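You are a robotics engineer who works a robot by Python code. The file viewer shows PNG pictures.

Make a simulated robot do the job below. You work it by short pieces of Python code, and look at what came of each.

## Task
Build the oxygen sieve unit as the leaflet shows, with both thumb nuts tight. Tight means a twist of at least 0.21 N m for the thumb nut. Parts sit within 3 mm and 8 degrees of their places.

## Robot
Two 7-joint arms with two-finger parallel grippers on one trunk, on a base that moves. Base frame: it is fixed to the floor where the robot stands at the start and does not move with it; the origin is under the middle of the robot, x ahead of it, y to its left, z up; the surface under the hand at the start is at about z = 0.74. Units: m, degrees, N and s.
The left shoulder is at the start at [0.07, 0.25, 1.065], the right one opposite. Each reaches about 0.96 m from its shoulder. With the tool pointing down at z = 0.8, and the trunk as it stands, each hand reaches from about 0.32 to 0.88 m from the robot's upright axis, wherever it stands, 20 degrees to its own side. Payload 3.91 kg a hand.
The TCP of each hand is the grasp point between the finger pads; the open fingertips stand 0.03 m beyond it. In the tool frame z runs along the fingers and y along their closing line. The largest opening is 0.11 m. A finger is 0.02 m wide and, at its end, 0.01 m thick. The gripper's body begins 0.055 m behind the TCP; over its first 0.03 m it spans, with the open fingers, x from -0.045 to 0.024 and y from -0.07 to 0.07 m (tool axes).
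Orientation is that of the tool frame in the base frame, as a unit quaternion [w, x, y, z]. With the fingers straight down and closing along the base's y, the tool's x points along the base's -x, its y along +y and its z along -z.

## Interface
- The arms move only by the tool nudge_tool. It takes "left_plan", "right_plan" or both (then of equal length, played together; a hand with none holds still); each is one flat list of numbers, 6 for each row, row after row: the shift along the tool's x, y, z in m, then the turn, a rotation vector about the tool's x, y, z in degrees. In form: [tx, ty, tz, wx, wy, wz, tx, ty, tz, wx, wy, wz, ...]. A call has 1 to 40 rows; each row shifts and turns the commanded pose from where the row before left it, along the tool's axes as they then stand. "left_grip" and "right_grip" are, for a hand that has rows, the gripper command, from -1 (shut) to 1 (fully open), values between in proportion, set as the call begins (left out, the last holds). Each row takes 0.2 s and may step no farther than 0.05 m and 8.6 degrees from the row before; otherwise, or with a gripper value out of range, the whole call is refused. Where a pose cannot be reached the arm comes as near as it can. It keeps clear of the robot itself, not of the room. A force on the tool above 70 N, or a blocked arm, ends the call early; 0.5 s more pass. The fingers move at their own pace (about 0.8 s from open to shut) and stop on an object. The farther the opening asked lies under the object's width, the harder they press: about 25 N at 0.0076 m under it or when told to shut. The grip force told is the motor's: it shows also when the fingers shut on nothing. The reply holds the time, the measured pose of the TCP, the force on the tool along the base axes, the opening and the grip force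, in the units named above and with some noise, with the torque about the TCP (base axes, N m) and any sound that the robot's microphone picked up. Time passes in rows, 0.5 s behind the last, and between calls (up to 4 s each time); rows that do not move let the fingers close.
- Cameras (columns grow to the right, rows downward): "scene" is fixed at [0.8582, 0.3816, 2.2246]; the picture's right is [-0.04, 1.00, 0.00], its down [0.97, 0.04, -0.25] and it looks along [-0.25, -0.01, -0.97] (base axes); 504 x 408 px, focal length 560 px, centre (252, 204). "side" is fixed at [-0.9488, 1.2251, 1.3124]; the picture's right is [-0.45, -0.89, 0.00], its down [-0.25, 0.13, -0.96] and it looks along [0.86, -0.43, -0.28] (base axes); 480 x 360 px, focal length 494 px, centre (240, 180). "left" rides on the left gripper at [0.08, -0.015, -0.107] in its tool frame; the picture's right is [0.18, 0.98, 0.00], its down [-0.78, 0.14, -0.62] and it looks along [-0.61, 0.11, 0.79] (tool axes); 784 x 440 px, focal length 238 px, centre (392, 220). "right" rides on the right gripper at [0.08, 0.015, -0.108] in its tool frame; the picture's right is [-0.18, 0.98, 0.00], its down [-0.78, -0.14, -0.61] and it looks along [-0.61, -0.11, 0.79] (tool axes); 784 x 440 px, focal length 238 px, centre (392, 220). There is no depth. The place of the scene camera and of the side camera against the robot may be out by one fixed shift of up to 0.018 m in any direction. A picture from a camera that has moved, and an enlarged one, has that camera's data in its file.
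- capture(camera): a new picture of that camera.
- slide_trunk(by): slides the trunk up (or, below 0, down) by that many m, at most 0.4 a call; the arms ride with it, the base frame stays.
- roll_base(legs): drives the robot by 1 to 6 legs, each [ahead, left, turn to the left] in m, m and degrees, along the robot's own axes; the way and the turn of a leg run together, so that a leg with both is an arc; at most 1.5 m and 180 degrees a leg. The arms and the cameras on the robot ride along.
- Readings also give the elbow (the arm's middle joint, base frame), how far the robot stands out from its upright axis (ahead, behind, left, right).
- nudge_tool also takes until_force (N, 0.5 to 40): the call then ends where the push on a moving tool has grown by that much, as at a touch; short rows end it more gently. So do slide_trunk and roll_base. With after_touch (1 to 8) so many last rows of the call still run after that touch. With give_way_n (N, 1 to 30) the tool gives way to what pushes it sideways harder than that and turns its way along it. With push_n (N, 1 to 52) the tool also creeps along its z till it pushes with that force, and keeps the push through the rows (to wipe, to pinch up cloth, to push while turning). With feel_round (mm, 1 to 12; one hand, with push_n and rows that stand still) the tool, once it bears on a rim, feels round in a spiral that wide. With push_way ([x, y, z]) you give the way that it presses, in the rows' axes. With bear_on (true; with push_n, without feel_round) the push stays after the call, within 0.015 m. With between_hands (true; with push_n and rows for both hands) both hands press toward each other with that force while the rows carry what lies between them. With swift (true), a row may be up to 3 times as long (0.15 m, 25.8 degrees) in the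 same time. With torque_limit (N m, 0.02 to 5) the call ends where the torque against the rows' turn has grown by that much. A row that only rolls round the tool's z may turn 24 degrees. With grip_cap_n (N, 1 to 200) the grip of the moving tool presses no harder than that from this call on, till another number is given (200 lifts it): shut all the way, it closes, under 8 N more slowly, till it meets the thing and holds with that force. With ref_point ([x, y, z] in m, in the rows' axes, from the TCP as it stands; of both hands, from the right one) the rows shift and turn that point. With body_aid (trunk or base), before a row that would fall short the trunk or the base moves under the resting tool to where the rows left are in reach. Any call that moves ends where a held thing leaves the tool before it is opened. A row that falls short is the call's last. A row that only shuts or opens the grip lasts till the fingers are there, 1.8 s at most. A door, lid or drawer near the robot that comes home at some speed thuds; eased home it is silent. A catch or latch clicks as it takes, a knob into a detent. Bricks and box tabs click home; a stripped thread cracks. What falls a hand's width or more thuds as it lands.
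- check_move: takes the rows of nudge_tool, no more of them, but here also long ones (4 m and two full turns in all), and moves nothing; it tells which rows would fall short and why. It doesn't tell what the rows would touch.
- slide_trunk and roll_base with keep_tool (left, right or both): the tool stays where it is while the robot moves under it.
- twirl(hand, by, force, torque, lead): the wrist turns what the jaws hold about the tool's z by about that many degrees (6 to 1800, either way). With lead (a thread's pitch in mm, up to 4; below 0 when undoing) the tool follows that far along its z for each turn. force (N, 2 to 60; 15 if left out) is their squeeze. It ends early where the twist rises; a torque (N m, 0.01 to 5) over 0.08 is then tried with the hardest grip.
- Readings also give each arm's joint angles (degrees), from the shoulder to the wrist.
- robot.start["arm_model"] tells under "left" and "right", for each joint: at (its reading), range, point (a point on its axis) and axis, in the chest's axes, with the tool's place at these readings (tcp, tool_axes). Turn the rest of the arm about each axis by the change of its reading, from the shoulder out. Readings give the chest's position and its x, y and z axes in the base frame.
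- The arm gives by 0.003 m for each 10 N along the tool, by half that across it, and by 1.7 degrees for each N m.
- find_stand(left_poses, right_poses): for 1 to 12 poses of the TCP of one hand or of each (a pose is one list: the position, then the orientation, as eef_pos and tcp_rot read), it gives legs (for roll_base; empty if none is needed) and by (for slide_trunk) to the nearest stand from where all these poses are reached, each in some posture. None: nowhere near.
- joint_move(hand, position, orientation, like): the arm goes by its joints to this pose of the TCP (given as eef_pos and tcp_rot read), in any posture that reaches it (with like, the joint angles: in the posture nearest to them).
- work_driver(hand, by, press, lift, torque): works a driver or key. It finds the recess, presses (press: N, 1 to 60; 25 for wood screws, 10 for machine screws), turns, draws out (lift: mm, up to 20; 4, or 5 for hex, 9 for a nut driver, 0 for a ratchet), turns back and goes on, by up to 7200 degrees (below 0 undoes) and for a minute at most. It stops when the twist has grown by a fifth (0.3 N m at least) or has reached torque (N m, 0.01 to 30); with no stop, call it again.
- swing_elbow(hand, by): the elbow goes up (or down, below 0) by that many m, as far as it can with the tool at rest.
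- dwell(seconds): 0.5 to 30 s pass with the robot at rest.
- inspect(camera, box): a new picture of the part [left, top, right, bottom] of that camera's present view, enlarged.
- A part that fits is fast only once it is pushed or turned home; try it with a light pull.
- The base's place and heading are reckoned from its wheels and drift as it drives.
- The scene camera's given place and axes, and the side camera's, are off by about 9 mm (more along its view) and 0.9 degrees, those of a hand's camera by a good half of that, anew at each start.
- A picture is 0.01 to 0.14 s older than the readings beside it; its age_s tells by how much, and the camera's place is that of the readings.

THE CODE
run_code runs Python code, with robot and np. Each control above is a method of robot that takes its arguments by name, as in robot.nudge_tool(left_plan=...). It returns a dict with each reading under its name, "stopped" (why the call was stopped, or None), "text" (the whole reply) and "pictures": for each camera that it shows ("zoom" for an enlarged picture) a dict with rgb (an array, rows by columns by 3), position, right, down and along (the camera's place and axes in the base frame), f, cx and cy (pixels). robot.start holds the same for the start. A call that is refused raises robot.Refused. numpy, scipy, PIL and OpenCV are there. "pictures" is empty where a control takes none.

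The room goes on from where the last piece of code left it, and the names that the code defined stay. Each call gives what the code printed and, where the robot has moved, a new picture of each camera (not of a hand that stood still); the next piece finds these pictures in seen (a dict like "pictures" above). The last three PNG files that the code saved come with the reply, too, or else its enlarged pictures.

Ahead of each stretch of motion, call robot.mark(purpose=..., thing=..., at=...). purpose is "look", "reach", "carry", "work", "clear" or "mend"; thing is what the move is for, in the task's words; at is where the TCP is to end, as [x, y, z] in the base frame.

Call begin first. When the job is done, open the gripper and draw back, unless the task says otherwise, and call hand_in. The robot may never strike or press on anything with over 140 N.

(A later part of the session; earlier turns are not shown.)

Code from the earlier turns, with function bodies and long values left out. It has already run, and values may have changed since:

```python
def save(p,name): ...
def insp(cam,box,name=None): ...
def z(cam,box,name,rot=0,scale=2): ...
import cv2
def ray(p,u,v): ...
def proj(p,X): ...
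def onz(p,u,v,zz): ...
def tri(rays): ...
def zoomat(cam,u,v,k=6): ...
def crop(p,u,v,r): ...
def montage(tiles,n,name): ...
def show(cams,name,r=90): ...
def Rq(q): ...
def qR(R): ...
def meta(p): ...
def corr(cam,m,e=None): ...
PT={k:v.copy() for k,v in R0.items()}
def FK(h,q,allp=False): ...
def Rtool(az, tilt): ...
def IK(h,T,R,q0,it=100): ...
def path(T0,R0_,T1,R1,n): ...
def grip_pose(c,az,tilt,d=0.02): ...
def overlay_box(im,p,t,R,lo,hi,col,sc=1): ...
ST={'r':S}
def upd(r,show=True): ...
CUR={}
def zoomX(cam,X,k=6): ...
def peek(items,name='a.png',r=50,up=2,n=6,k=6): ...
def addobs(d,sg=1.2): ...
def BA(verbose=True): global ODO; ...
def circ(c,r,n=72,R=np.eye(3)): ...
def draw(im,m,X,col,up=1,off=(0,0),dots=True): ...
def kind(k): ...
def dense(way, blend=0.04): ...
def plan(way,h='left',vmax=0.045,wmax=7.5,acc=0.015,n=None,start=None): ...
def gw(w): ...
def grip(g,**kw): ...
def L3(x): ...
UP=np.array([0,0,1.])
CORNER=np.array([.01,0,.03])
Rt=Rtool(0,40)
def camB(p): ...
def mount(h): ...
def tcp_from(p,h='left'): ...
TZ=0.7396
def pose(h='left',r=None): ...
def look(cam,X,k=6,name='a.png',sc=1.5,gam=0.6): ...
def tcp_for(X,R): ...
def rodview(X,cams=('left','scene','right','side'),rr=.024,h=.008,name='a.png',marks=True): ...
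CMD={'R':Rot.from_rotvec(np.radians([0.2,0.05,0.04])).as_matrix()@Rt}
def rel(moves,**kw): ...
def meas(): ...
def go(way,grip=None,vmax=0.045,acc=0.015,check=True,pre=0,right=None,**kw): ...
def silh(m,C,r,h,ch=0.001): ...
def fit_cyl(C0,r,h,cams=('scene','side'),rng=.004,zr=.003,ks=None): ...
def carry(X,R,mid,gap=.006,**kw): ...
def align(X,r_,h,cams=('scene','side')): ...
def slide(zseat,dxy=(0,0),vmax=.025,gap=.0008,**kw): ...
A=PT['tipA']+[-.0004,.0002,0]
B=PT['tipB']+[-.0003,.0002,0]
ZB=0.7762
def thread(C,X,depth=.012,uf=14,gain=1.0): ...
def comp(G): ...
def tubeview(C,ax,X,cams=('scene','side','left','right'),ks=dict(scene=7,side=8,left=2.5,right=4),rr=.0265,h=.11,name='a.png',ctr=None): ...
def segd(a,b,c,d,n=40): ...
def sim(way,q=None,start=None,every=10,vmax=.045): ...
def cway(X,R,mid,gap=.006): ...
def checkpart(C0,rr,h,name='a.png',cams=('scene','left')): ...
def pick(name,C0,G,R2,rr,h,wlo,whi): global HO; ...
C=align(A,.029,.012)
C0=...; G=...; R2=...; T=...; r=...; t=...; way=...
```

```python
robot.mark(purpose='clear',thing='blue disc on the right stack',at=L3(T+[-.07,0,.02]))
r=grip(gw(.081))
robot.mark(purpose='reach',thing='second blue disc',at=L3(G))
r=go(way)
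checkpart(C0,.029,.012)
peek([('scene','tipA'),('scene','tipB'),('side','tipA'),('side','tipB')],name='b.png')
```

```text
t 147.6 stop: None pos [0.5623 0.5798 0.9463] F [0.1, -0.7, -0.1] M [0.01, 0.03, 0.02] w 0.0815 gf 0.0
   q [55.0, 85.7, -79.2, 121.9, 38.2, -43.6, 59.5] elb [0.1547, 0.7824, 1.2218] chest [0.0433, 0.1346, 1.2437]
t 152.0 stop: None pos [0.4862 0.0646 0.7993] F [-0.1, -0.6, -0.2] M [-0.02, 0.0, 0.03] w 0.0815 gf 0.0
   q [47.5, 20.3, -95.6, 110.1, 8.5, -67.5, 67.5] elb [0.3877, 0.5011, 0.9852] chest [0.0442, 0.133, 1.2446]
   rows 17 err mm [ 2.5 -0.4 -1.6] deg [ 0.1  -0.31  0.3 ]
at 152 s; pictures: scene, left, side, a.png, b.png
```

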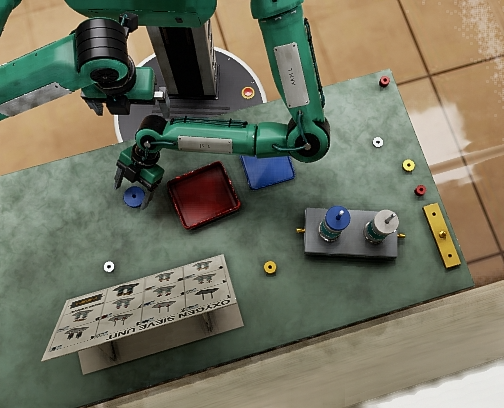

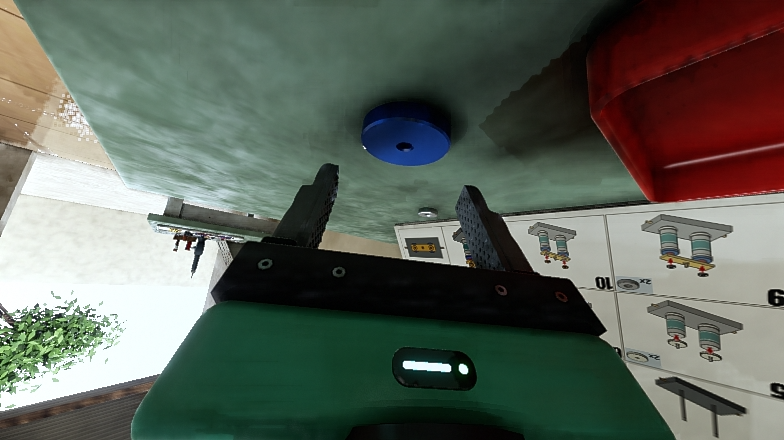

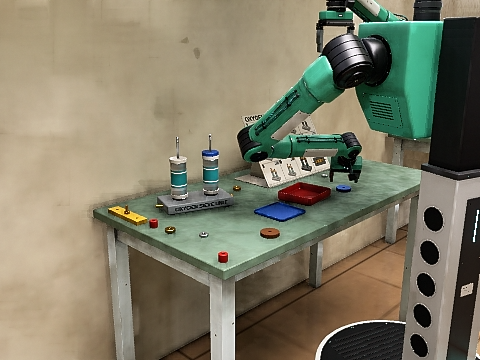

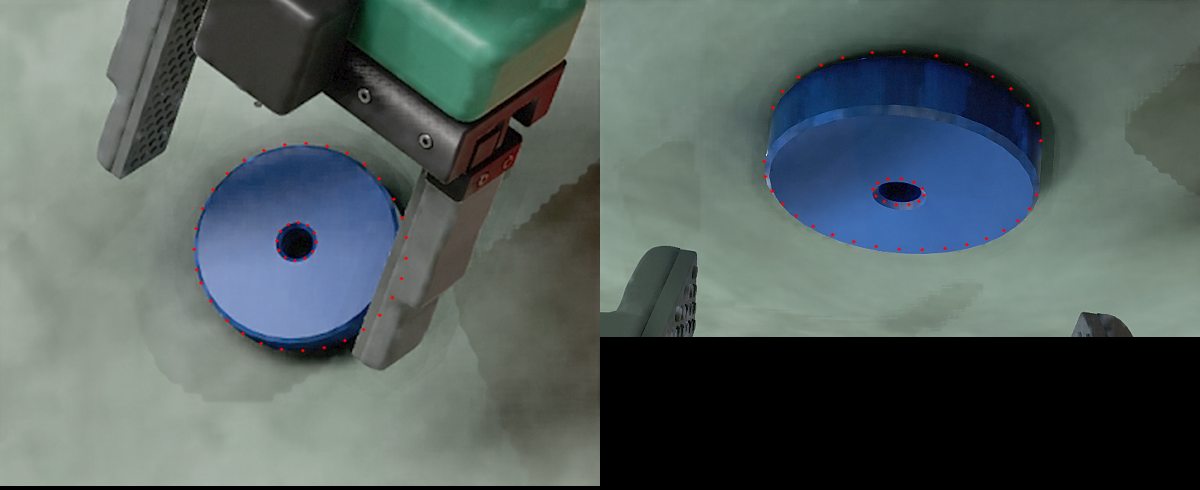

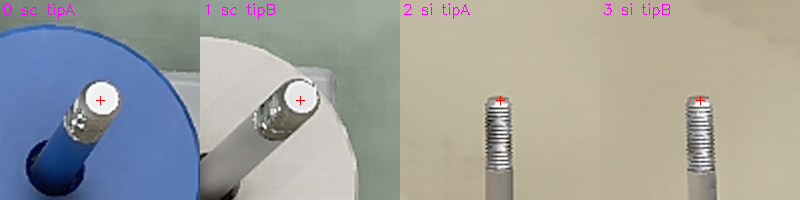

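```python
pick('second blue disc',C0,G+[0,0,.0004],R2,.029,.012,.053,.061)
T=CMD['T'].copy()
way=cway(B,Rt,[(T+[.003,.005,.075],R2),(np.array([.52,.32,.96]),Rtool(-20,40),.08),(np.array([.54,.52,1.075]),Rtool(-7,40),.06)])
q=sim(way,every=20)
robot.mark(purpose='carry',thing='second blue disc onto the left rod',at=L3(tcp_for(PT['footB']+UP*.142,Rt)))
r=go(way)
C=align(B,.029,.012)
```

```text
t 153.6 stop: None pos [0.4831 0.0659 0.7712] F [-0.5, 0.8, 0.2] M [0.02, 0.0, 0.02] w 0.0815 gf 0.0
   q [45.7, 20.0, -97.1, 107.1, 5.7, -64.8, 68.7] elb [0.3809, 0.4985, 0.9777] chest [0.0441, 0.133, 1.245]
   rows 4 err mm [ 0.6  0.5 -1.2] deg [ 0.09 -0.2   0.24]
t 154.7 stop: None pos [0.4835 0.066  0.7715] F [-0.6, -1.1, -1.3] M [0.01, -0.02, -0.02] w 0.0559 gf 24.8
   q [45.7, 20.1, -97.0, 107.1, 6.1, -64.7, 68.6] elb [0.381, 0.5001, 0.974] chest [0.0442, 0.133, 1.245]
HO [ 0.0105 -0.0002  0.0321]
[0.482 0.066 0.773] [ 46.  20. -97. 107.   6. -64.  68.] e0.000 elb [0.38 0.5  0.98] wr [0.38 0.14 0.92] forearm-rod 0.205
[0.509 0.245 0.926] [ 57.  47. -87. 133.  22. -71.  67.] e0.000 elb [0.35 0.66 1.09] wr [0.4  0.3  1.07] forearm-rod 0.231
[0.536 0.48  1.051] [ 69.  84. -77. 135.  52. -58.  52.] e0.000 elb [0.17 0.78 1.23] wr [0.42 0.5  1.2 ] forearm-rod 0.272
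[0.564 0.694 1.027] [ 67.  96. -80. 113.  70. -39.  27.] e0.000 elb [0.09 0.78 1.26] wr [0.44 0.69 1.17] forearm-rod 0.227
worst 0.18026376539693598
t 160.1 stop: None pos [0.5622 0.6919 1.0259] F [-0.4, -0.1, 1.2] M [-0.04, 0.03, -0.02] w 0.0559 gf 24.4
   q [62.3, 96.6, -75.5, 113.9, 68.5, -39.5, 28.5] elb [0.087, 0.7816, 1.263] chest [0.0429, 0.135, 1.243]
   rows 21 err mm [-1.2 -2.1 -1.2] deg [ 0.38 -0.24  0.17]
seen-kin [ 1.2 -0.2  0.1]  seen-rod [ 0.2 -2.   5. ]
at 160 s; pictures: scene, left, side, fit.png
```

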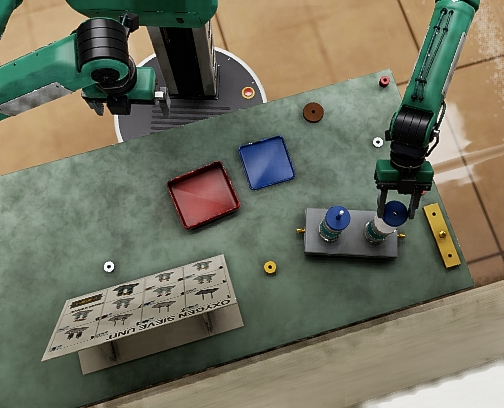

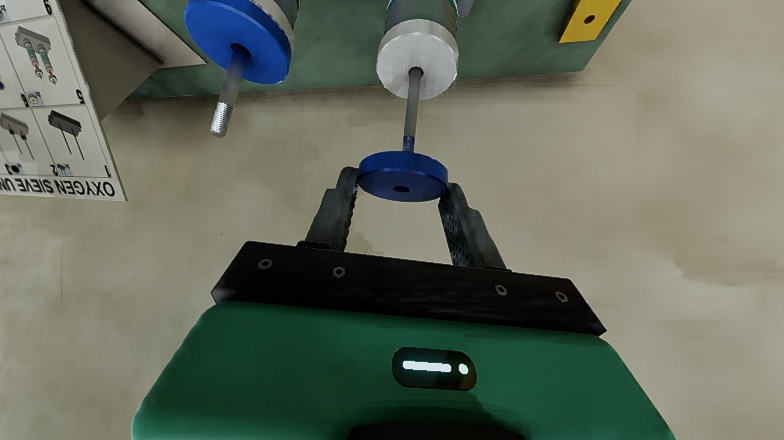

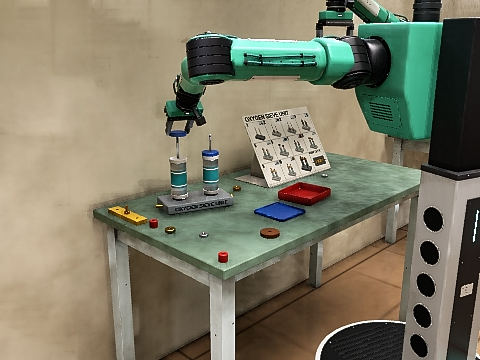

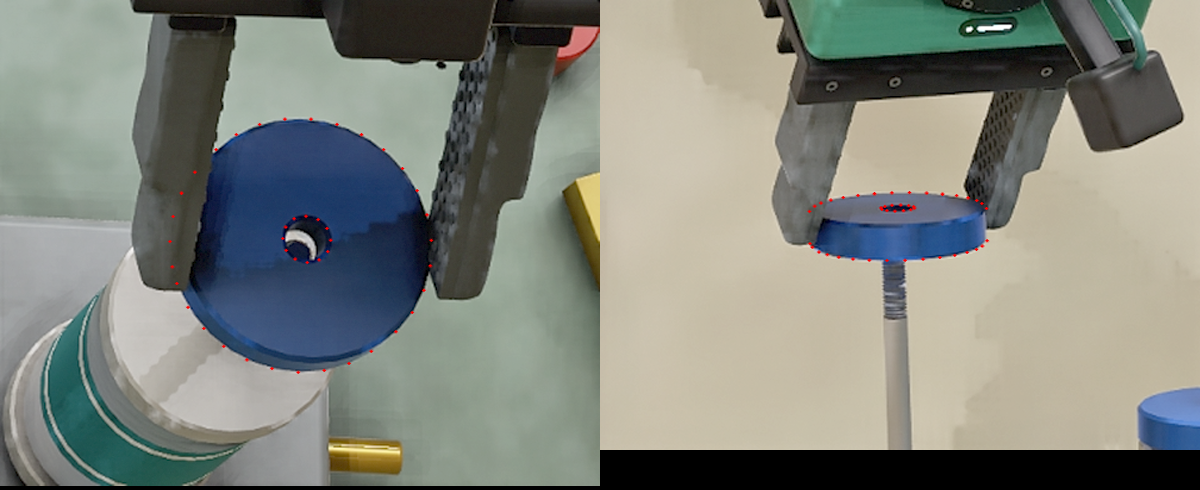

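```python
T,R=meas();HO=Rt.T@(C-T)
r=thread(C,B,depth=.015,gain=.9)
if not r['stopped'] and np.linalg.norm(r['left_contact_force'])<7:
    r=slide(ZB+.1405,vmax=.02)
    look('side',PT['footB']+UP*.15,12,'a.png');
    T=CMD['T'].copy()
    C0=PT['red2'].copy();C0[2]=TZ
    for az,ti in[(0,40),(20,40),(40,40),(20,20),(0,0)]:
        R2=Rtool(az,ti);G=C0+UP*.006-R2@CORNER
        way=[(T+[-.07,0,.02],Rt),(G+[0,-.01,.085],R2,.06),(G+UP*.035,R2)]
        print(az,ti);q=sim(way+[(G,R2)],every=20)
```

```text
t 161.5 stop: None pos [0.5629 0.6949 1.0072] F [0.3, -0.3, -0.2] M [0.01, 0.01, -0.01] w 0.0559 gf 25.1
   q [60.7, 96.1, -77.0, 113.1, 66.3, -36.7, 29.9] elb [0.0929, 0.7808, 1.2566] chest [0.043, 0.135, 1.243]
   held bottom - tip [  0.2   1.  -14.2]
t 163.2 stop: None pos [0.563  0.6959 0.9494] F [-1.1, -2.5, 0.3] M [-0.06, 0.01, -0.05] w 0.0559 gf 24.5
   q [56.4, 93.2, -80.9, 110.1, 58.3, -29.8, 35.8] elb [0.1084, 0.7798, 1.2476] chest [0.0429, 0.1345, 1.243]
   rows 6 err mm [-0.9  0.2  1.1] deg [ 0.08 -0.36 -0.06]
   held bottom [0.5766 0.6959 0.9189]
0 40
[0.563 0.696 0.949] [ 56.  92. -81. 109.  59. -30.  35.] e0.000 elb [0.11 0.78 1.24] wr [0.44 0.7  1.09] forearm-rod 0.171
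[0.481 0.722 0.945] [ 53. 104. -86. 115.  58. -21.  35.] e0.000 elb [0.05 0.78 1.29] wr [0.36 0.72 1.09] forearm-rod 0.241
[0.445 0.803 0.869] [ 16. 102. -68. 100.  79.   3.  16.] e0.000 elb [0.1  0.78 1.31] wr [0.32 0.8  1.01] forearm-rod 0.277
[0.438 0.826 0.775] [  4.  91. -62.  87.  65.   9.  26.] e0.000 elb [0.12 0.78 1.23] wr [0.32 0.83 0.92] forearm-rod 0.292
worst 0.17108041716551897
20 40
[0.563 0.696 0.949] [ 56.  92. -81. 109.  59. -30.  35.] e0.000 elb [0.11 0.78 1.24] wr [0.44 0.7  1.09] forearm-rod 0.171
[0.482 0.721 0.946] [ 56. 103. -88. 116.  50. -24.  45.] e0.000 elb [0.05 0.78 1.28] wr [0.36 0.71 1.09] forearm-rod 0.240
[0.445 0.8   0.868] [  64.  101. -107.  106.   26.  -19.   74.] e0.000 elb [0.06 0.78 1.26] wr [0.33 0.76 1.01] forearm-rod 0.258
[0.439 0.822 0.775] [  75.   90. -131.   94.  -15.  -17.  121.] e0.000 elb [0.12 0.78 1.23] wr [0.32 0.78 0.92] forearm-rod 0.266
worst 0.17108041716551897
40 40
[0.563 0.696 0.949] [ 56.  92. -81. 109.  59. -30.  35.] e0.000 elb [0.11 0.78 1.24] wr [0.44 0.7  1.09] forearm-rod 0.171
[0.482 0.72  0.946] [ 58. 103. -89. 118.  44. -28.  54.] e0.000 elb [0.05 0.78 1.28] wr [0.36 0.7  1.09] forearm-rod 0.238
[0.447 0.797 0.867] [  62.   98. -105.  109.   20.  -35.   94.] e0.000 elb [0.07 0.78 1.26] wr [0.35 0.73 1.01] forearm-rod 0.233
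[0.441 0.819 0.775] [  58.   88. -113.   98.    5.  -34.  118.] e0.000 elb [0.13 0.78 1.22] wr [0.35 0.74 0.92] forearm-rod 0.233
worst 0.17108041716551897
20 20
[0.563 0.696 0.949] [ 56.  92. -81. 109.  59. -30.  35.] e0.000 elb [0.11 0.78 1.24] wr [0.44 0.7  1.09] forearm-rod 0.171
[0.484 0.721 0.946] [ 54. 102. -84. 115.  61. -28.  36.] e0.000 elb [0.06 0.78 1.28] wr [0.37 0.71 1.1 ] forearm-rod 0.232
[0.454 0.803 0.87 ] [ 50.  97. -86. 100.  74. -33.  31.] e0.000 elb [0.09 0.78 1.27] wr [0.38 0.78 1.04] forearm-rod 0.219
[0.449 0.826 0.777] [ 45.  88. -91.  88.  75. -26.  32.] e0.000 elb [0.13 0.78 1.22] wr [0.39 0.8  0.96] forearm-rod 0.218
worst 0.17108041716551897
0 0
[0.563 0.696 0.949] [ 56.  92. -81. 109.  59. -30.  35.] e0.000 elb [0.11 0.78 1.24] wr [0.44 0.7  1.09] forearm-rod 0.171
[0.486 0.721 0.946] [ 53. 101. -80. 113.  72. -32.  23.] e0.000 elb [0.06 0.78 1.28] wr [0.39 0.72 1.11] forearm-rod 0.225
[0.464 0.804 0.868] [ 50.  91. -79.  91.  90. -55.  -0.] e0.000 elb [0.12 0.78 1.24] wr [0.45 0.8  1.06] forearm-rod 0.183
[0.46  0.826 0.776] [ 46.  81. -83.  76.  93. -53.  -6.] e0.000 elb [0.17 0.77 1.19] wr [0.46 0.83 0.97] forearm-rod 0.176
worst 0.17108041716551897
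at 163 s; pictures: scene, left, side, a.png
```

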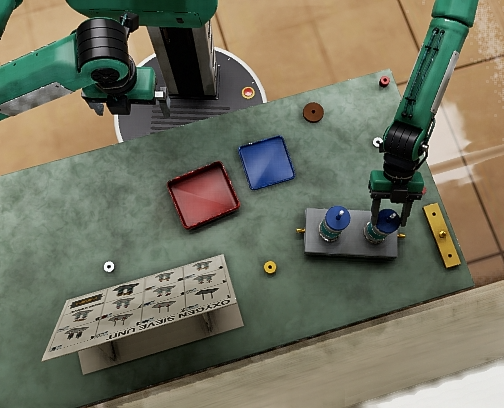

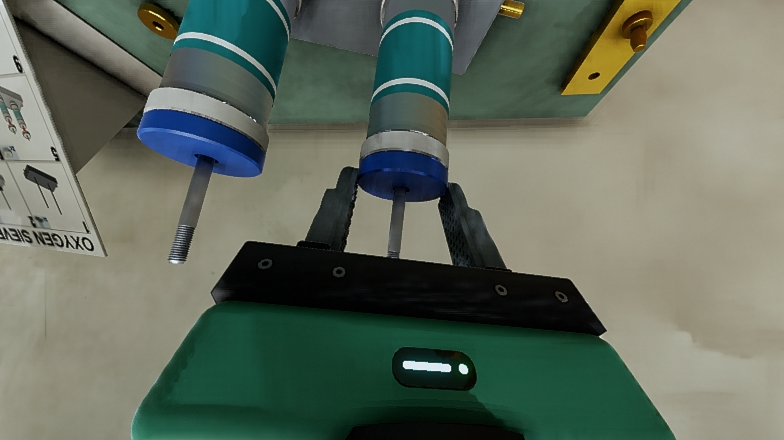

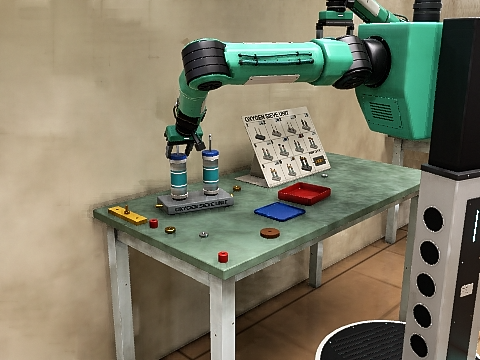

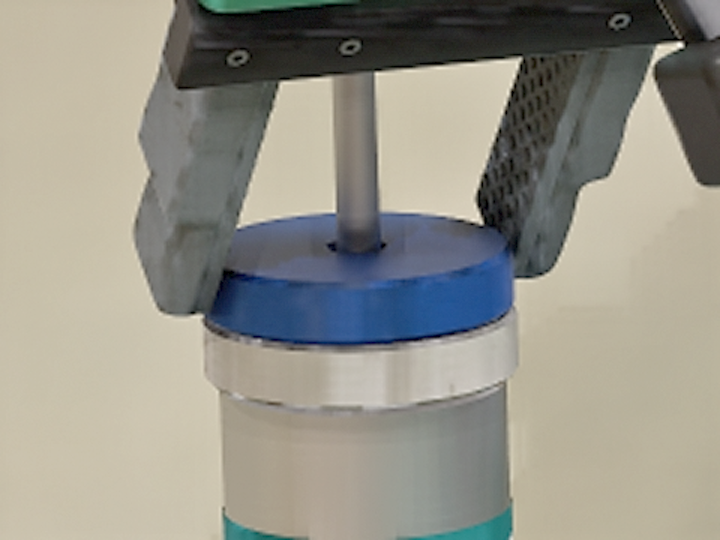

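```python
def simq(way,q,start,n=60):
    ch=np.array(ST['r']['chest position']);CA=np.array(ST['r']['chest axes']).T
    q=np.array(q,float);X,Rs=dense([start]+list(way));Q=[];E=[];EL=[];D=[]
    for i in np.linspace(0,len(X)-1,n).astype(int):
        q,e,pts=IK('left',CA.T@(X[i]-ch),CA.T@Rs[i].as_matrix(),q);Q.append(q.copy());E.append(e)
        el,wr=CA@pts[3]+ch,CA@pts[5]+ch;EL.append(el);D.append(min(segd(el,wr,t,t-UP*.21,15) for t in(A,B)))
    Q=np.array(Q);EL=np.array(EL)
    print('   end',q.round(0),'elb',EL[-1].round(2),'maxerr %.3f'%max(E),'min|q6| %.0f'%np.abs(Q[:,5]).min(),'q7 rng',Q[:,6].min().round(),Q[:,6].max().round(),'min elb z %.2f'%EL[:,2].min(),'rod %.3f'%min(D))
    return q,(way[-1][0],way[-1][1])
def gp(k,az,ti,dz=.006):
    R=Rtool(az,ti);c=PT[k].copy();c[2]=TZ+dz
    return c-R@(CORNER if ti>10 else np.array([0,0,.03])),R
for ti in(0,15):
  print('tilt',ti)
  q=ST['r']['left_joint angles'];st=(CMD['T'],CMD['R']);Rr=Rtool(0,ti)
  G,R=gp('red2',15,ti)
  q,st=simq([(st[0]+[-.07,0,.02],Rtool(0,35)),(G+UP*.085,R),(G,R)],q,st)
  q,st=simq([(G+UP*.08,R),(np.array([.50,.66,1.07]),Rr),(A+UP*.07,Rr),(A-UP*.02,Rr)],q,st)
  for az in(0,30,60):
    G,R=gp('red1',az,ti);print(' az',az)
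    q1,st1=simq([(st[0]+[-.08,0,.02],Rr),(np.array([.3,.72,.90]),R),(G+UP*.085,R),(G,R)],q,st)
    q1,st1=simq([(G+UP*.08,R),(np.array([.45,.72,1.07]),Rr),(B+UP*.07,Rr),(B-UP*.02,Rr)],q1,st1)
```

```text
tilt 0
   end [ 47.  82. -85.  78.  93. -52.   9.] elb [0.16 0.78 1.2 ] maxerr 0.000 min|q6| 30 q7 rng 9.0 35.0 min elb z 1.20 rod 0.171
   end [ 63.  70. -69. 103.  80. -87.  31.] elb [0.25 0.75 1.18] maxerr 0.000 min|q6| 52 q7 rng 9.0 32.0 min elb z 1.18 rod 0.170
 az 0
   end [  51.  110. -123.  114.   61.  -22.   20.] elb [0.01 0.76 1.31] maxerr 0.000 min|q6| 22 q7 rng 6.0 34.0 min elb z 1.18 rod 0.170
   end [ 49.  74. -52.  91.  80. -89.  14.] elb [0.21 0.76 1.17] maxerr 0.000 min|q6| 22 q7 rng 5.0 20.0 min elb z 1.17 rod 0.170
 az 30
   end [  51.  110. -124.  114.   61.  -22.   49.] elb [0.01 0.76 1.31] maxerr 0.000 min|q6| 22 q7 rng 31.0 49.0 min elb z 1.18 rod 0.170
   end [ 49.  74. -51.  91.  80. -89.  14.] elb [0.21 0.76 1.17] maxerr 0.000 min|q6| 22 q7 rng 13.0 49.0 min elb z 1.17 rod 0.170
 az 60
   end [  52.  110. -124.  114.   61.  -22.   79.] elb [0.01 0.76 1.31] maxerr 0.000 min|q6| 22 q7 rng 31.0 79.0 min elb z 1.18 rod 0.170
   end [ 48.  74. -51.  91.  79. -89.  14.] elb [0.21 0.76 1.17] maxerr 0.000 min|q6| 22 q7 rng 13.0 79.0 min elb z 1.17 rod 0.170
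tilt 15
   end [ 46.  87. -90.  85.  86. -32.  17.] elb [0.14 0.78 1.22] maxerr 0.000 min|q6| 30 q7 rng 17.0 35.0 min elb z 1.22 rod 0.171
   end [ 59.  77. -68. 111.  72. -72.  36.] elb [0.21 0.77 1.19] maxerr 0.000 min|q6| 32 q7 rng 17.0 36.0 min elb z 1.19 rod 0.171
 az 0
   end [  69.  119. -138.  114.   53.  -11.   16.] elb [-0.07  0.74  1.3 ] maxerr 0.000 min|q6| 8 q7 rng 10.0 39.0 min elb z 1.19 rod 0.171
   end [ 23.  77. -25.  99.  74. -75.  15.] elb [0.16 0.77 1.16] maxerr 0.000 min|q6| 8 q7 rng 4.0 16.0 min elb z 1.16 rod 0.171
 az 30
   end [  72.  121. -140.  117.   27.  -21.   69.] elb [-0.08  0.73  1.29] maxerr 0.000 min|q6| 19 q7 rng 36.0 69.0 min elb z 1.19 rod 0.171
   end [-38. 114.   6.  99. 101. -41.  17.] elb [0.22 0.75 1.36] maxerr 0.000 min|q6| 16 q7 rng 8.0 69.0 min elb z 1.29 rod 0.171
 az 60
   end [  67.  116. -138.  120.   18.  -30.  112.] elb [-0.04  0.75  1.29] maxerr 0.000 min|q6| 30 q7 rng 36.0 112.0 min elb z 1.19 rod 0.171
   end [-38. 113.   7.  99. 100. -42.  17.] elb [0.22 0.75 1.36] maxerr 0.000 min|q6| 22 q7 rng 8.0 112.0 min elb z 1.29 rod 0.171
at 163 s; pictures: none, as the robot has not moved
```

```python
T=CMD['T'].copy()
G,R2=gp('red2',15,0,.005);C0=PT['red2'].copy();C0[2]=TZ
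way=[(T+[-.07,.005,.02],Rtool(0,34)),(G+[.005,-.01,.10],R2,.06),(G+UP*.04,R2)]
t=robot.check_move(left_plan=plan(way+[(G,R2)],start=(CMD['T'],CMD['R'])))['text'];assert 'every row' in t,t
robot.mark(purpose='clear',thing='blue disc on the left stack',at=L3(T+[-.07,.005,.02]))
r=grip(gw(.074))
robot.mark(purpose='reach',thing='red spacer',at=L3(G))
r=go(way)
checkpart(C0,.0127,.022,cams=('scene','left','side'))
```

```text
t 163.7 stop: None pos [0.5627 0.6967 0.9475] F [0.3, 0.1, -0.6] M [-0.01, 0.01, 0.04] w 0.074 gf 0.1
   q [56.4, 93.2, -80.9, 109.9, 58.6, -29.7, 35.5] elb [0.1084, 0.7798, 1.2476] chest [0.0431, 0.1353, 1.243]
t 166.4 stop: None pos [0.4494 0.8254 0.8155] F [-0.1, 0.0, 0.7] M [-0.02, 0.02, -0.02] w 0.074 gf 0.1
   q [45.4, 86.3, -80.5, 82.7, 92.0, -54.7, 10.6] elb [0.144, 0.7812, 1.2189] chest [0.0434, 0.1355, 1.2487]
   rows 11 err mm [-0.8 -1.2  0.6] deg [-0.15 -0.19  0.2 ]
at 166 s; pictures: scene, left, side, a.png
```

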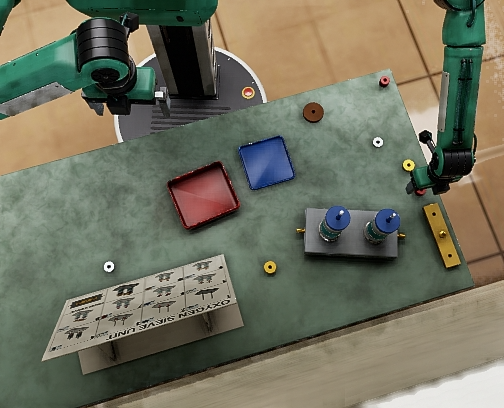

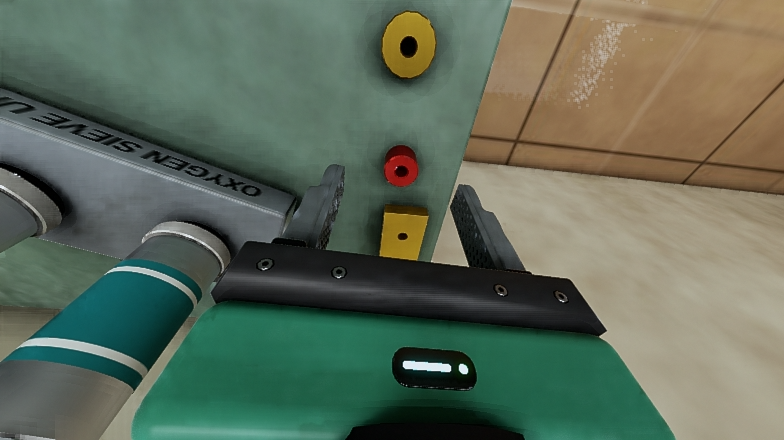

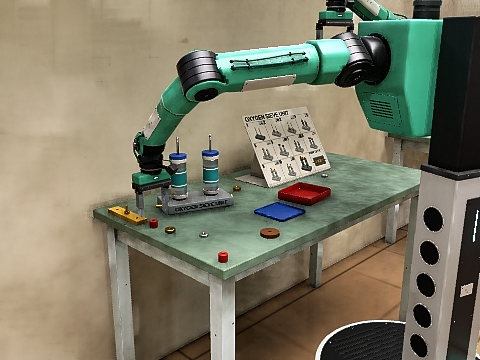

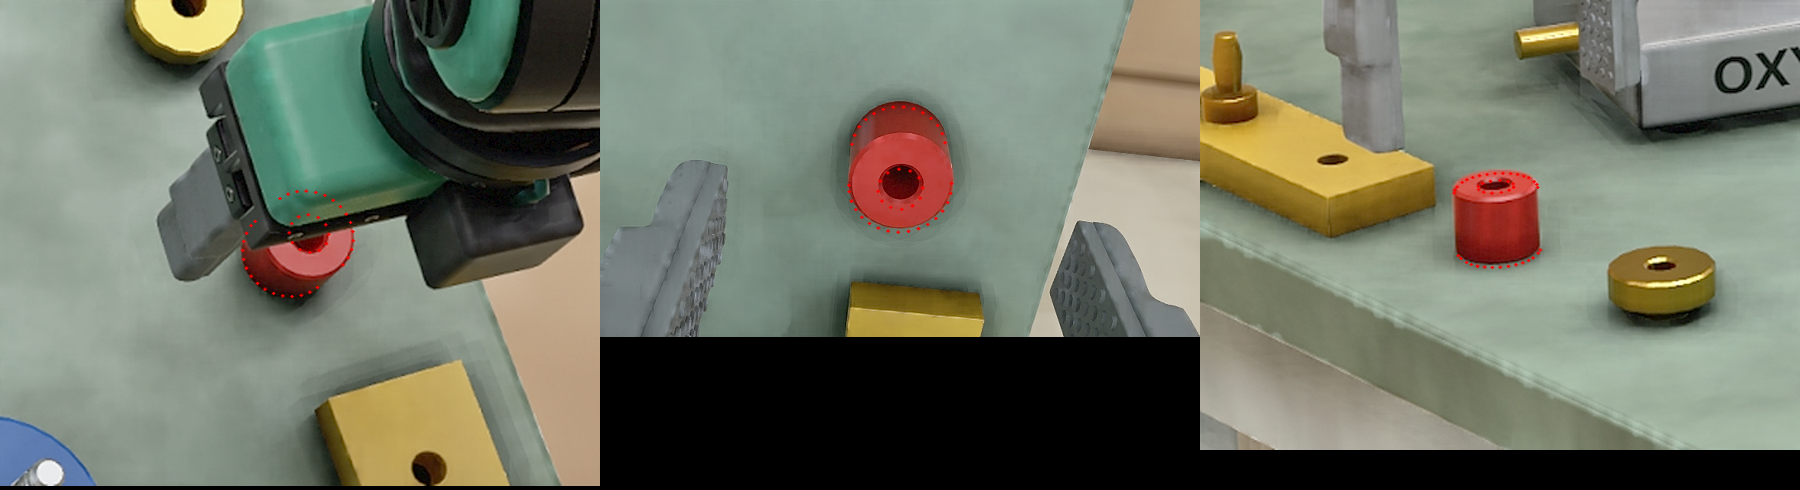

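```python
def pick(name,C0,G,R2,wlo,whi,op=None,uf=5):
    global HO
    robot.mark(purpose='reach',thing=name,at=L3(G))
    r=go([(comp(G),R2)],acc=0.008,grip=None if op is None else gw(op),**({'until_force':uf} if uf else {}))
    r=grip(-1)
    assert wlo<r['left_width']<whi
    T,R=meas();HO=R2.T@(C0-T);print('HO',HO);HO[1]=0
C0=C0+[-.0008,0,0]
pick('red spacer',C0,G+[-.0008,0,0],R2,.021,.028,op=.05,uf=None)
T=CMD['T'].copy();Rv=Rtool(0,0)
way=cway(A,Rv,[(T+[0,-.003,.10],R2),(np.array([.49,.76,1.075]),Rtool(7,0),.06)])
q=sim(way,every=20)
robot.mark(purpose='carry',thing='red spacer onto the right rod',at=L3(tcp_for(PT['footA']+UP*.153,Rv)))
r=go(way)
def vview(C,X,rr,h,name='a.png',ks=dict(left=6,scene=14,side=14,right=12)):
    tiles=[];CUR.clear()
    for cam in ('left','scene','side','right'):
        o=zoomX(cam,X+UP*.006,ks[cam])
        if o is None: continue
        zp,u,v=o;m=corr(cam,meta(zp));sc=800/zp['rgb'].shape[1]
        im=cv2.resize(zp['rgb'].astype(np.uint8),None,fx=sc,fy=sc,interpolation=cv2.INTER_CUBIC);im=(255*(im/255.)**.6).astype(np.uint8)
        draw(im,m,circ(C+UP*.0007,rr,40),(255,0,255),sc);draw(im,m,circ(C+UP*(h-.0007),rr,40),(0,0,255),sc);draw(im,m,circ(C+UP*h,.0055,12),(0,0,255),sc)
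        draw(im,m,circ(X,.0028,10),(0,255,0),sc)
        for d in(.02,.04): draw(im,m,circ(X-UP*d,.004,10),(0,255,255),sc)
        t=np.zeros((650,800,3),np.uint8);t[:min(650,im.shape[0])]=im[:650];tiles.append(t)
    montage(tiles,2,name)
C=align(A,.0127,.022)
vview(C,A,.0127,.022)
```

```text
t 167.7 stop: None pos [0.4498 0.8284 0.7729] F [0.4, -0.5, 0.2] M [0.0, -0.03, 0.01] w 0.0501 gf 0.0
   q [42.6, 82.3, -81.4, 77.5, 92.9, -50.9, 8.8] elb [0.1599, 0.774, 1.1975] chest [0.0435, 0.1356, 1.2487]
   rows 5 err mm [-0.1  0.6 -1.5] deg [-0.16 -0.13  0.06]
t 168.5 stop: None pos [0.4501 0.8289 0.7731] F [0.3, 0.5, 1.2] M [-0.05, 0.0, -0.02] w 0.0245 gf 24.6
   q [42.5, 82.4, -81.4, 77.7, 92.5, -50.5, 9.2] elb [0.1599, 0.774, 1.1975] chest [0.0434, 0.1354, 1.2487]
HO [ 0.0016 -0.0019  0.0335]
[0.45  0.828 0.774] [ 43.  82. -81.  77.  93. -51.   9.] e0.000 elb [0.16 0.78 1.19] wr [0.45 0.83 0.96] forearm-rod 0.184
[0.466 0.798 0.955] [ 54.  93. -71.  94.  91. -73.  13.] e0.000 elb [0.11 0.78 1.26] wr [0.47 0.8  1.14] forearm-rod 0.217
[0.515 0.707 1.075] [ 64.  86. -60. 102.  89. -94.  20.] e0.000 elb [0.15 0.78 1.24] wr [0.51 0.71 1.26] forearm-rod 0.282
[0.576 0.578 1.03 ] [ 63.  70. -62. 104.  82. -95.  31.] e0.000 elb [0.25 0.75 1.19] wr [0.58 0.58 1.22] forearm-rod 0.229
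worst 0.18312041998458384
t 172.0 stop: None pos [0.577  0.5791 1.031 ] F [-0.3, -0.3, 1.6] M [0.0, 0.01, 0.01] w 0.0245 gf 25.0
   q [65.5, 71.1, -64.1, 104.8, 83.1, -94.1, 31.6] elb [0.2469, 0.7556, 1.1955] chest [0.0441, 0.1343, 1.2494]
   rows 15 err mm [1.5 0.7 1.2] deg [-0.21 -0.24 -0.02]
seen-kin [ 1.  -1.   0.1]  seen-rod [ 2.7 -0.4  7.2]
at 172 s; pictures: scene, left, side, fit.png, a.png
```

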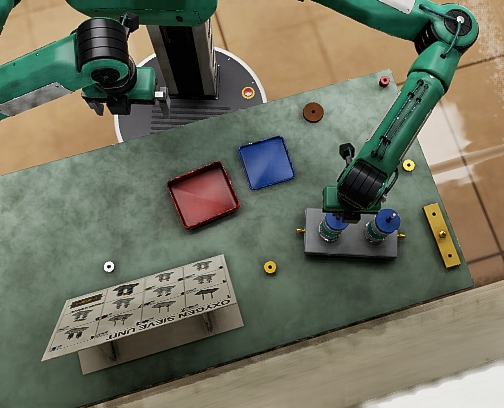

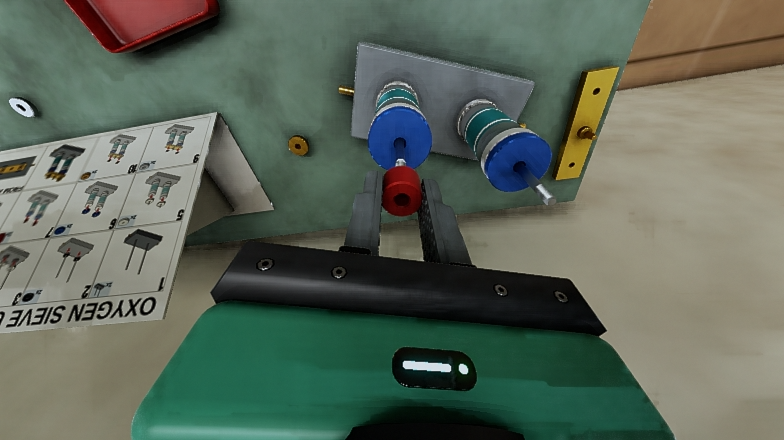

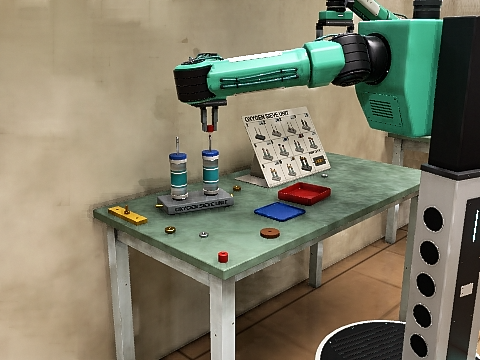

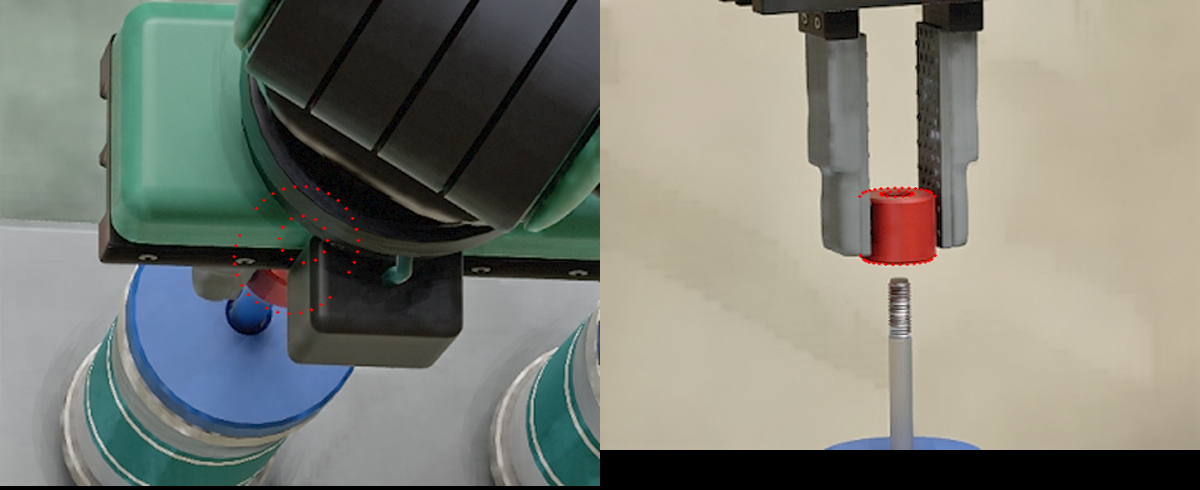

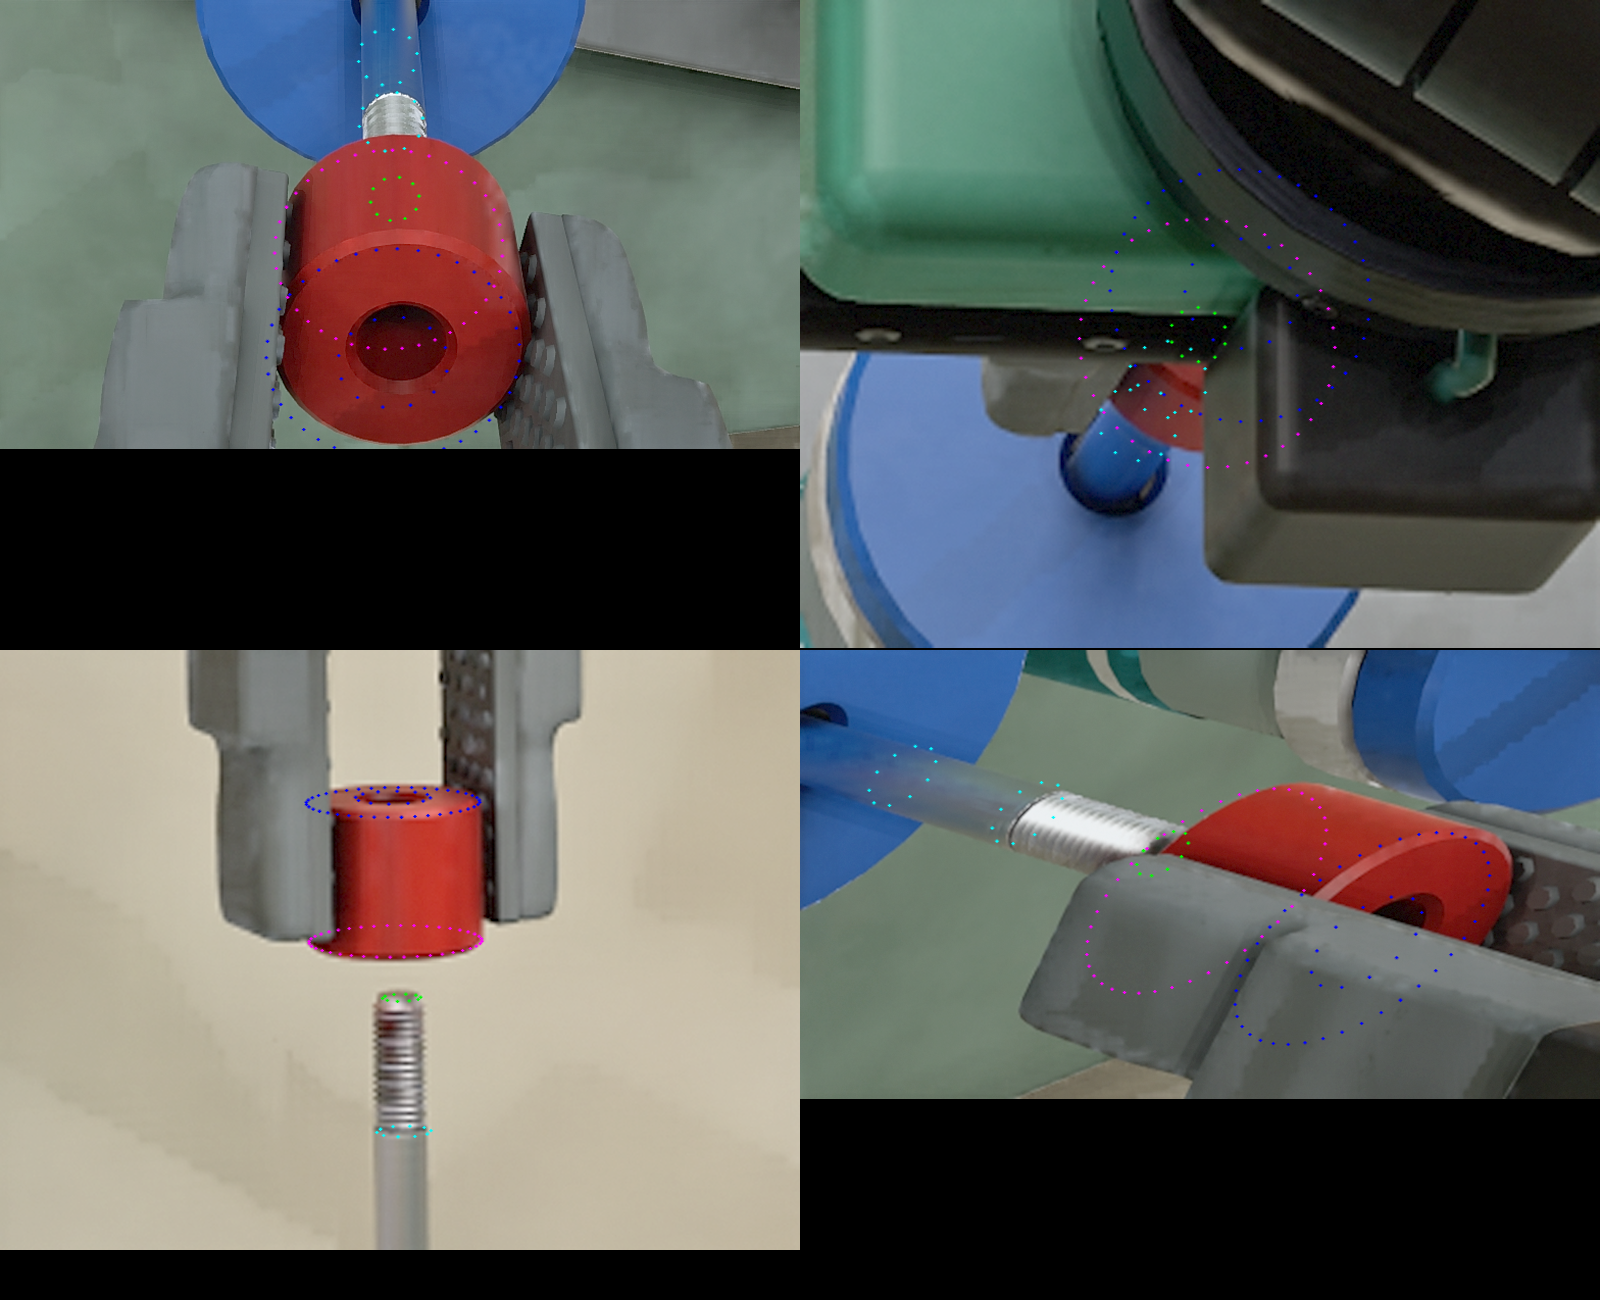

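```python
C=A+[.00095,.0002,.0068]
T,R=meas();HO=Rv.T@(C-T);print(HO)
r=thread(C,A,depth=.016,gain=.9)
if not r['stopped'] and np.linalg.norm(r['left_contact_force'])<7:
    r=slide(0.9285,vmax=.02)
    look('side',PT['footA']+UP*.17,10,'a.png');
```

```text
[ 0.0022 -0.0005  0.0339]
t 173.4 stop: None pos [0.5747 0.5786 1.0074] F [0.3, -0.3, -0.6] M [-0.01, 0.02, -0.01] w 0.0245 gf 25.0
   q [63.3, 71.0, -64.8, 104.7, 81.7, -91.5, 31.6] elb [0.2471, 0.7534, 1.1907] chest [0.0441, 0.1344, 1.2494]
   held bottom - tip [ -0.8  -0.2 -16.5]
t 174.6 stop: None pos [0.5738 0.578  0.9642] F [3.0, -0.1, 0.6] M [-0.03, -0.07, -0.02] w 0.0245 gf 24.7
   q [59.2, 70.5, -66.3, 103.8, 78.6, -86.6, 31.5] elb [0.2438, 0.7506, 1.1811] chest [0.0446, 0.1343, 1.2494]
   rows 5 err mm [-1.3  0.7  1.3] deg [-0.04 -0.39 -0.01]
   held bottom [0.5718 0.5783 0.9303]
at 175 s; pictures: scene, left, side, a.png
```

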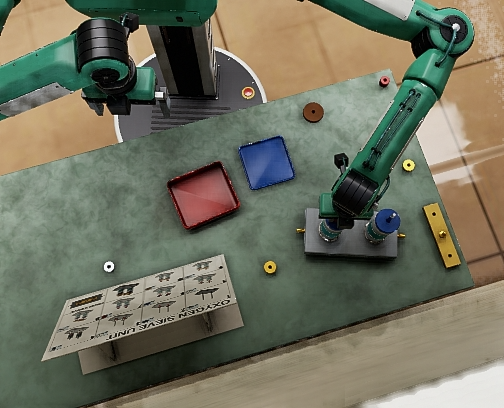

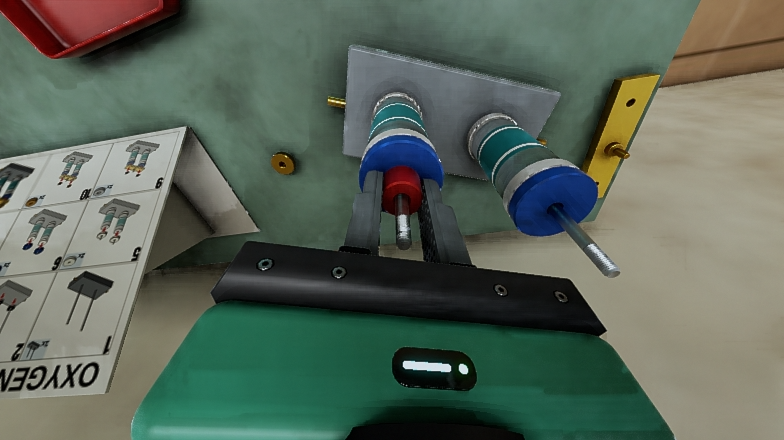

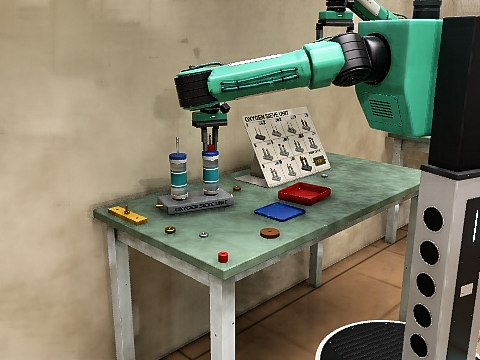

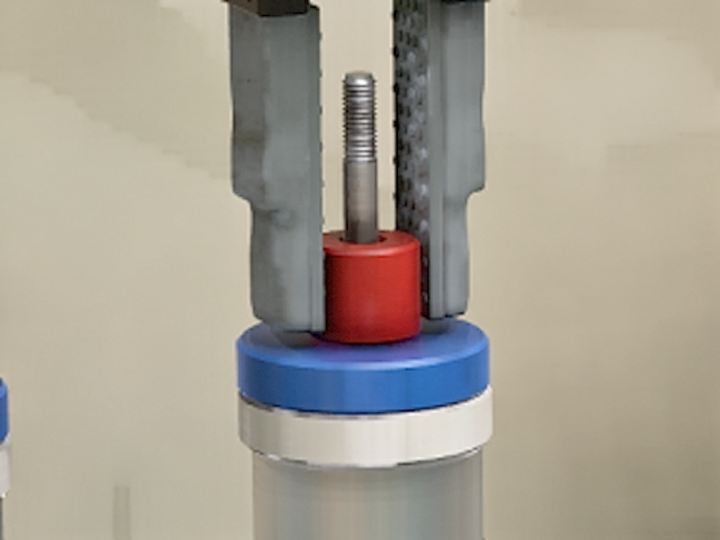

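```python
T=CMD['T'].copy()
G,R2=gp('red1',10,0,.005);C0=PT['red1'].copy();C0[2]=TZ
way=[(T+[0,0,.025],Rv,.012),(T+[-.085,.005,.03],Rv),(np.array([.30,.72,.92]),R2,.08),(G+[.005,0,.10],R2,.05),(G+UP*.04,R2)]
q=sim(way+[(G,R2)],every=15)
t=robot.check_move(left_plan=plan(way+[(G,R2)],start=(CMD['T'],CMD['R'])))['text'];assert 'every row' in t,t
robot.mark(purpose='clear',thing='red spacer on the right stack',at=L3(T+[-.085,.005,.03]))
r=grip(gw(.05))
robot.mark(purpose='reach',thing='second red spacer',at=L3(G))
r=go(way)
checkpart(C0,.0127,.022,cams=('scene','left','side'))
peek([('scene','tipA'),('scene','tipB'),('side','tipA'),('side','tipB')],name='b.png')
```

```text
[0.575 0.578 0.963] [ 59.  70. -66. 103.  79. -87.  31.] e0.000 elb [0.25 0.75 1.18] wr [0.57 0.58 1.15] forearm-rod 0.163
[0.455 0.609 0.98 ] [ 55.  89. -68. 120.  83. -79.  33.] e0.000 elb [0.14 0.78 1.24] wr [0.45 0.61 1.17] forearm-rod 0.218
[0.333 0.694 0.933] [ 48. 109. -81. 123.  83. -57.  26.] e0.000 elb [0.03 0.77 1.33] wr [0.33 0.69 1.12] forearm-rod 0.277
[0.192 0.731 0.89 ] [  44.  121. -100.  124.   79.  -36.   17.] e0.000 elb [-0.02  0.74  1.38] wr [0.19 0.73 1.08] forearm-rod 0.396
[0.134 0.737 0.775] [  51.  109. -124.  114.   59.  -21.   32.] e0.000 elb [0.01 0.77 1.31] wr [0.13 0.74 0.96] forearm-rod 0.445
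worst 0.1631680003474948
t 175.2 stop: None pos [0.5732 0.5789 0.9631] F [-0.2, 0.6, -0.2] M [-0.01, 0.0, 0.02] w 0.0496 gf 0.1
   q [59.1, 70.5, -66.3, 103.9, 78.7, -86.5, 31.5] elb [0.2438, 0.7506, 1.1811] chest [0.0438, 0.1344, 1.2494]
t 178.9 stop: None pos [0.1361 0.7381 0.8145] F [0.1, -0.6, -0.1] M [0.02, -0.01, 0.01] w 0.0496 gf 0.0
   q [49.1, 115.3, -118.8, 118.1, 65.3, -23.9, 24.0] elb [-0.0155, 0.7514, 1.3485] chest [0.042, 0.133, 1.2525]
   rows 16 err mm [ 2.3  1.3 -0.4] deg [ 0.05 -0.5   0.14]
at 179 s; pictures: scene, left, side, a.png, b.png
```

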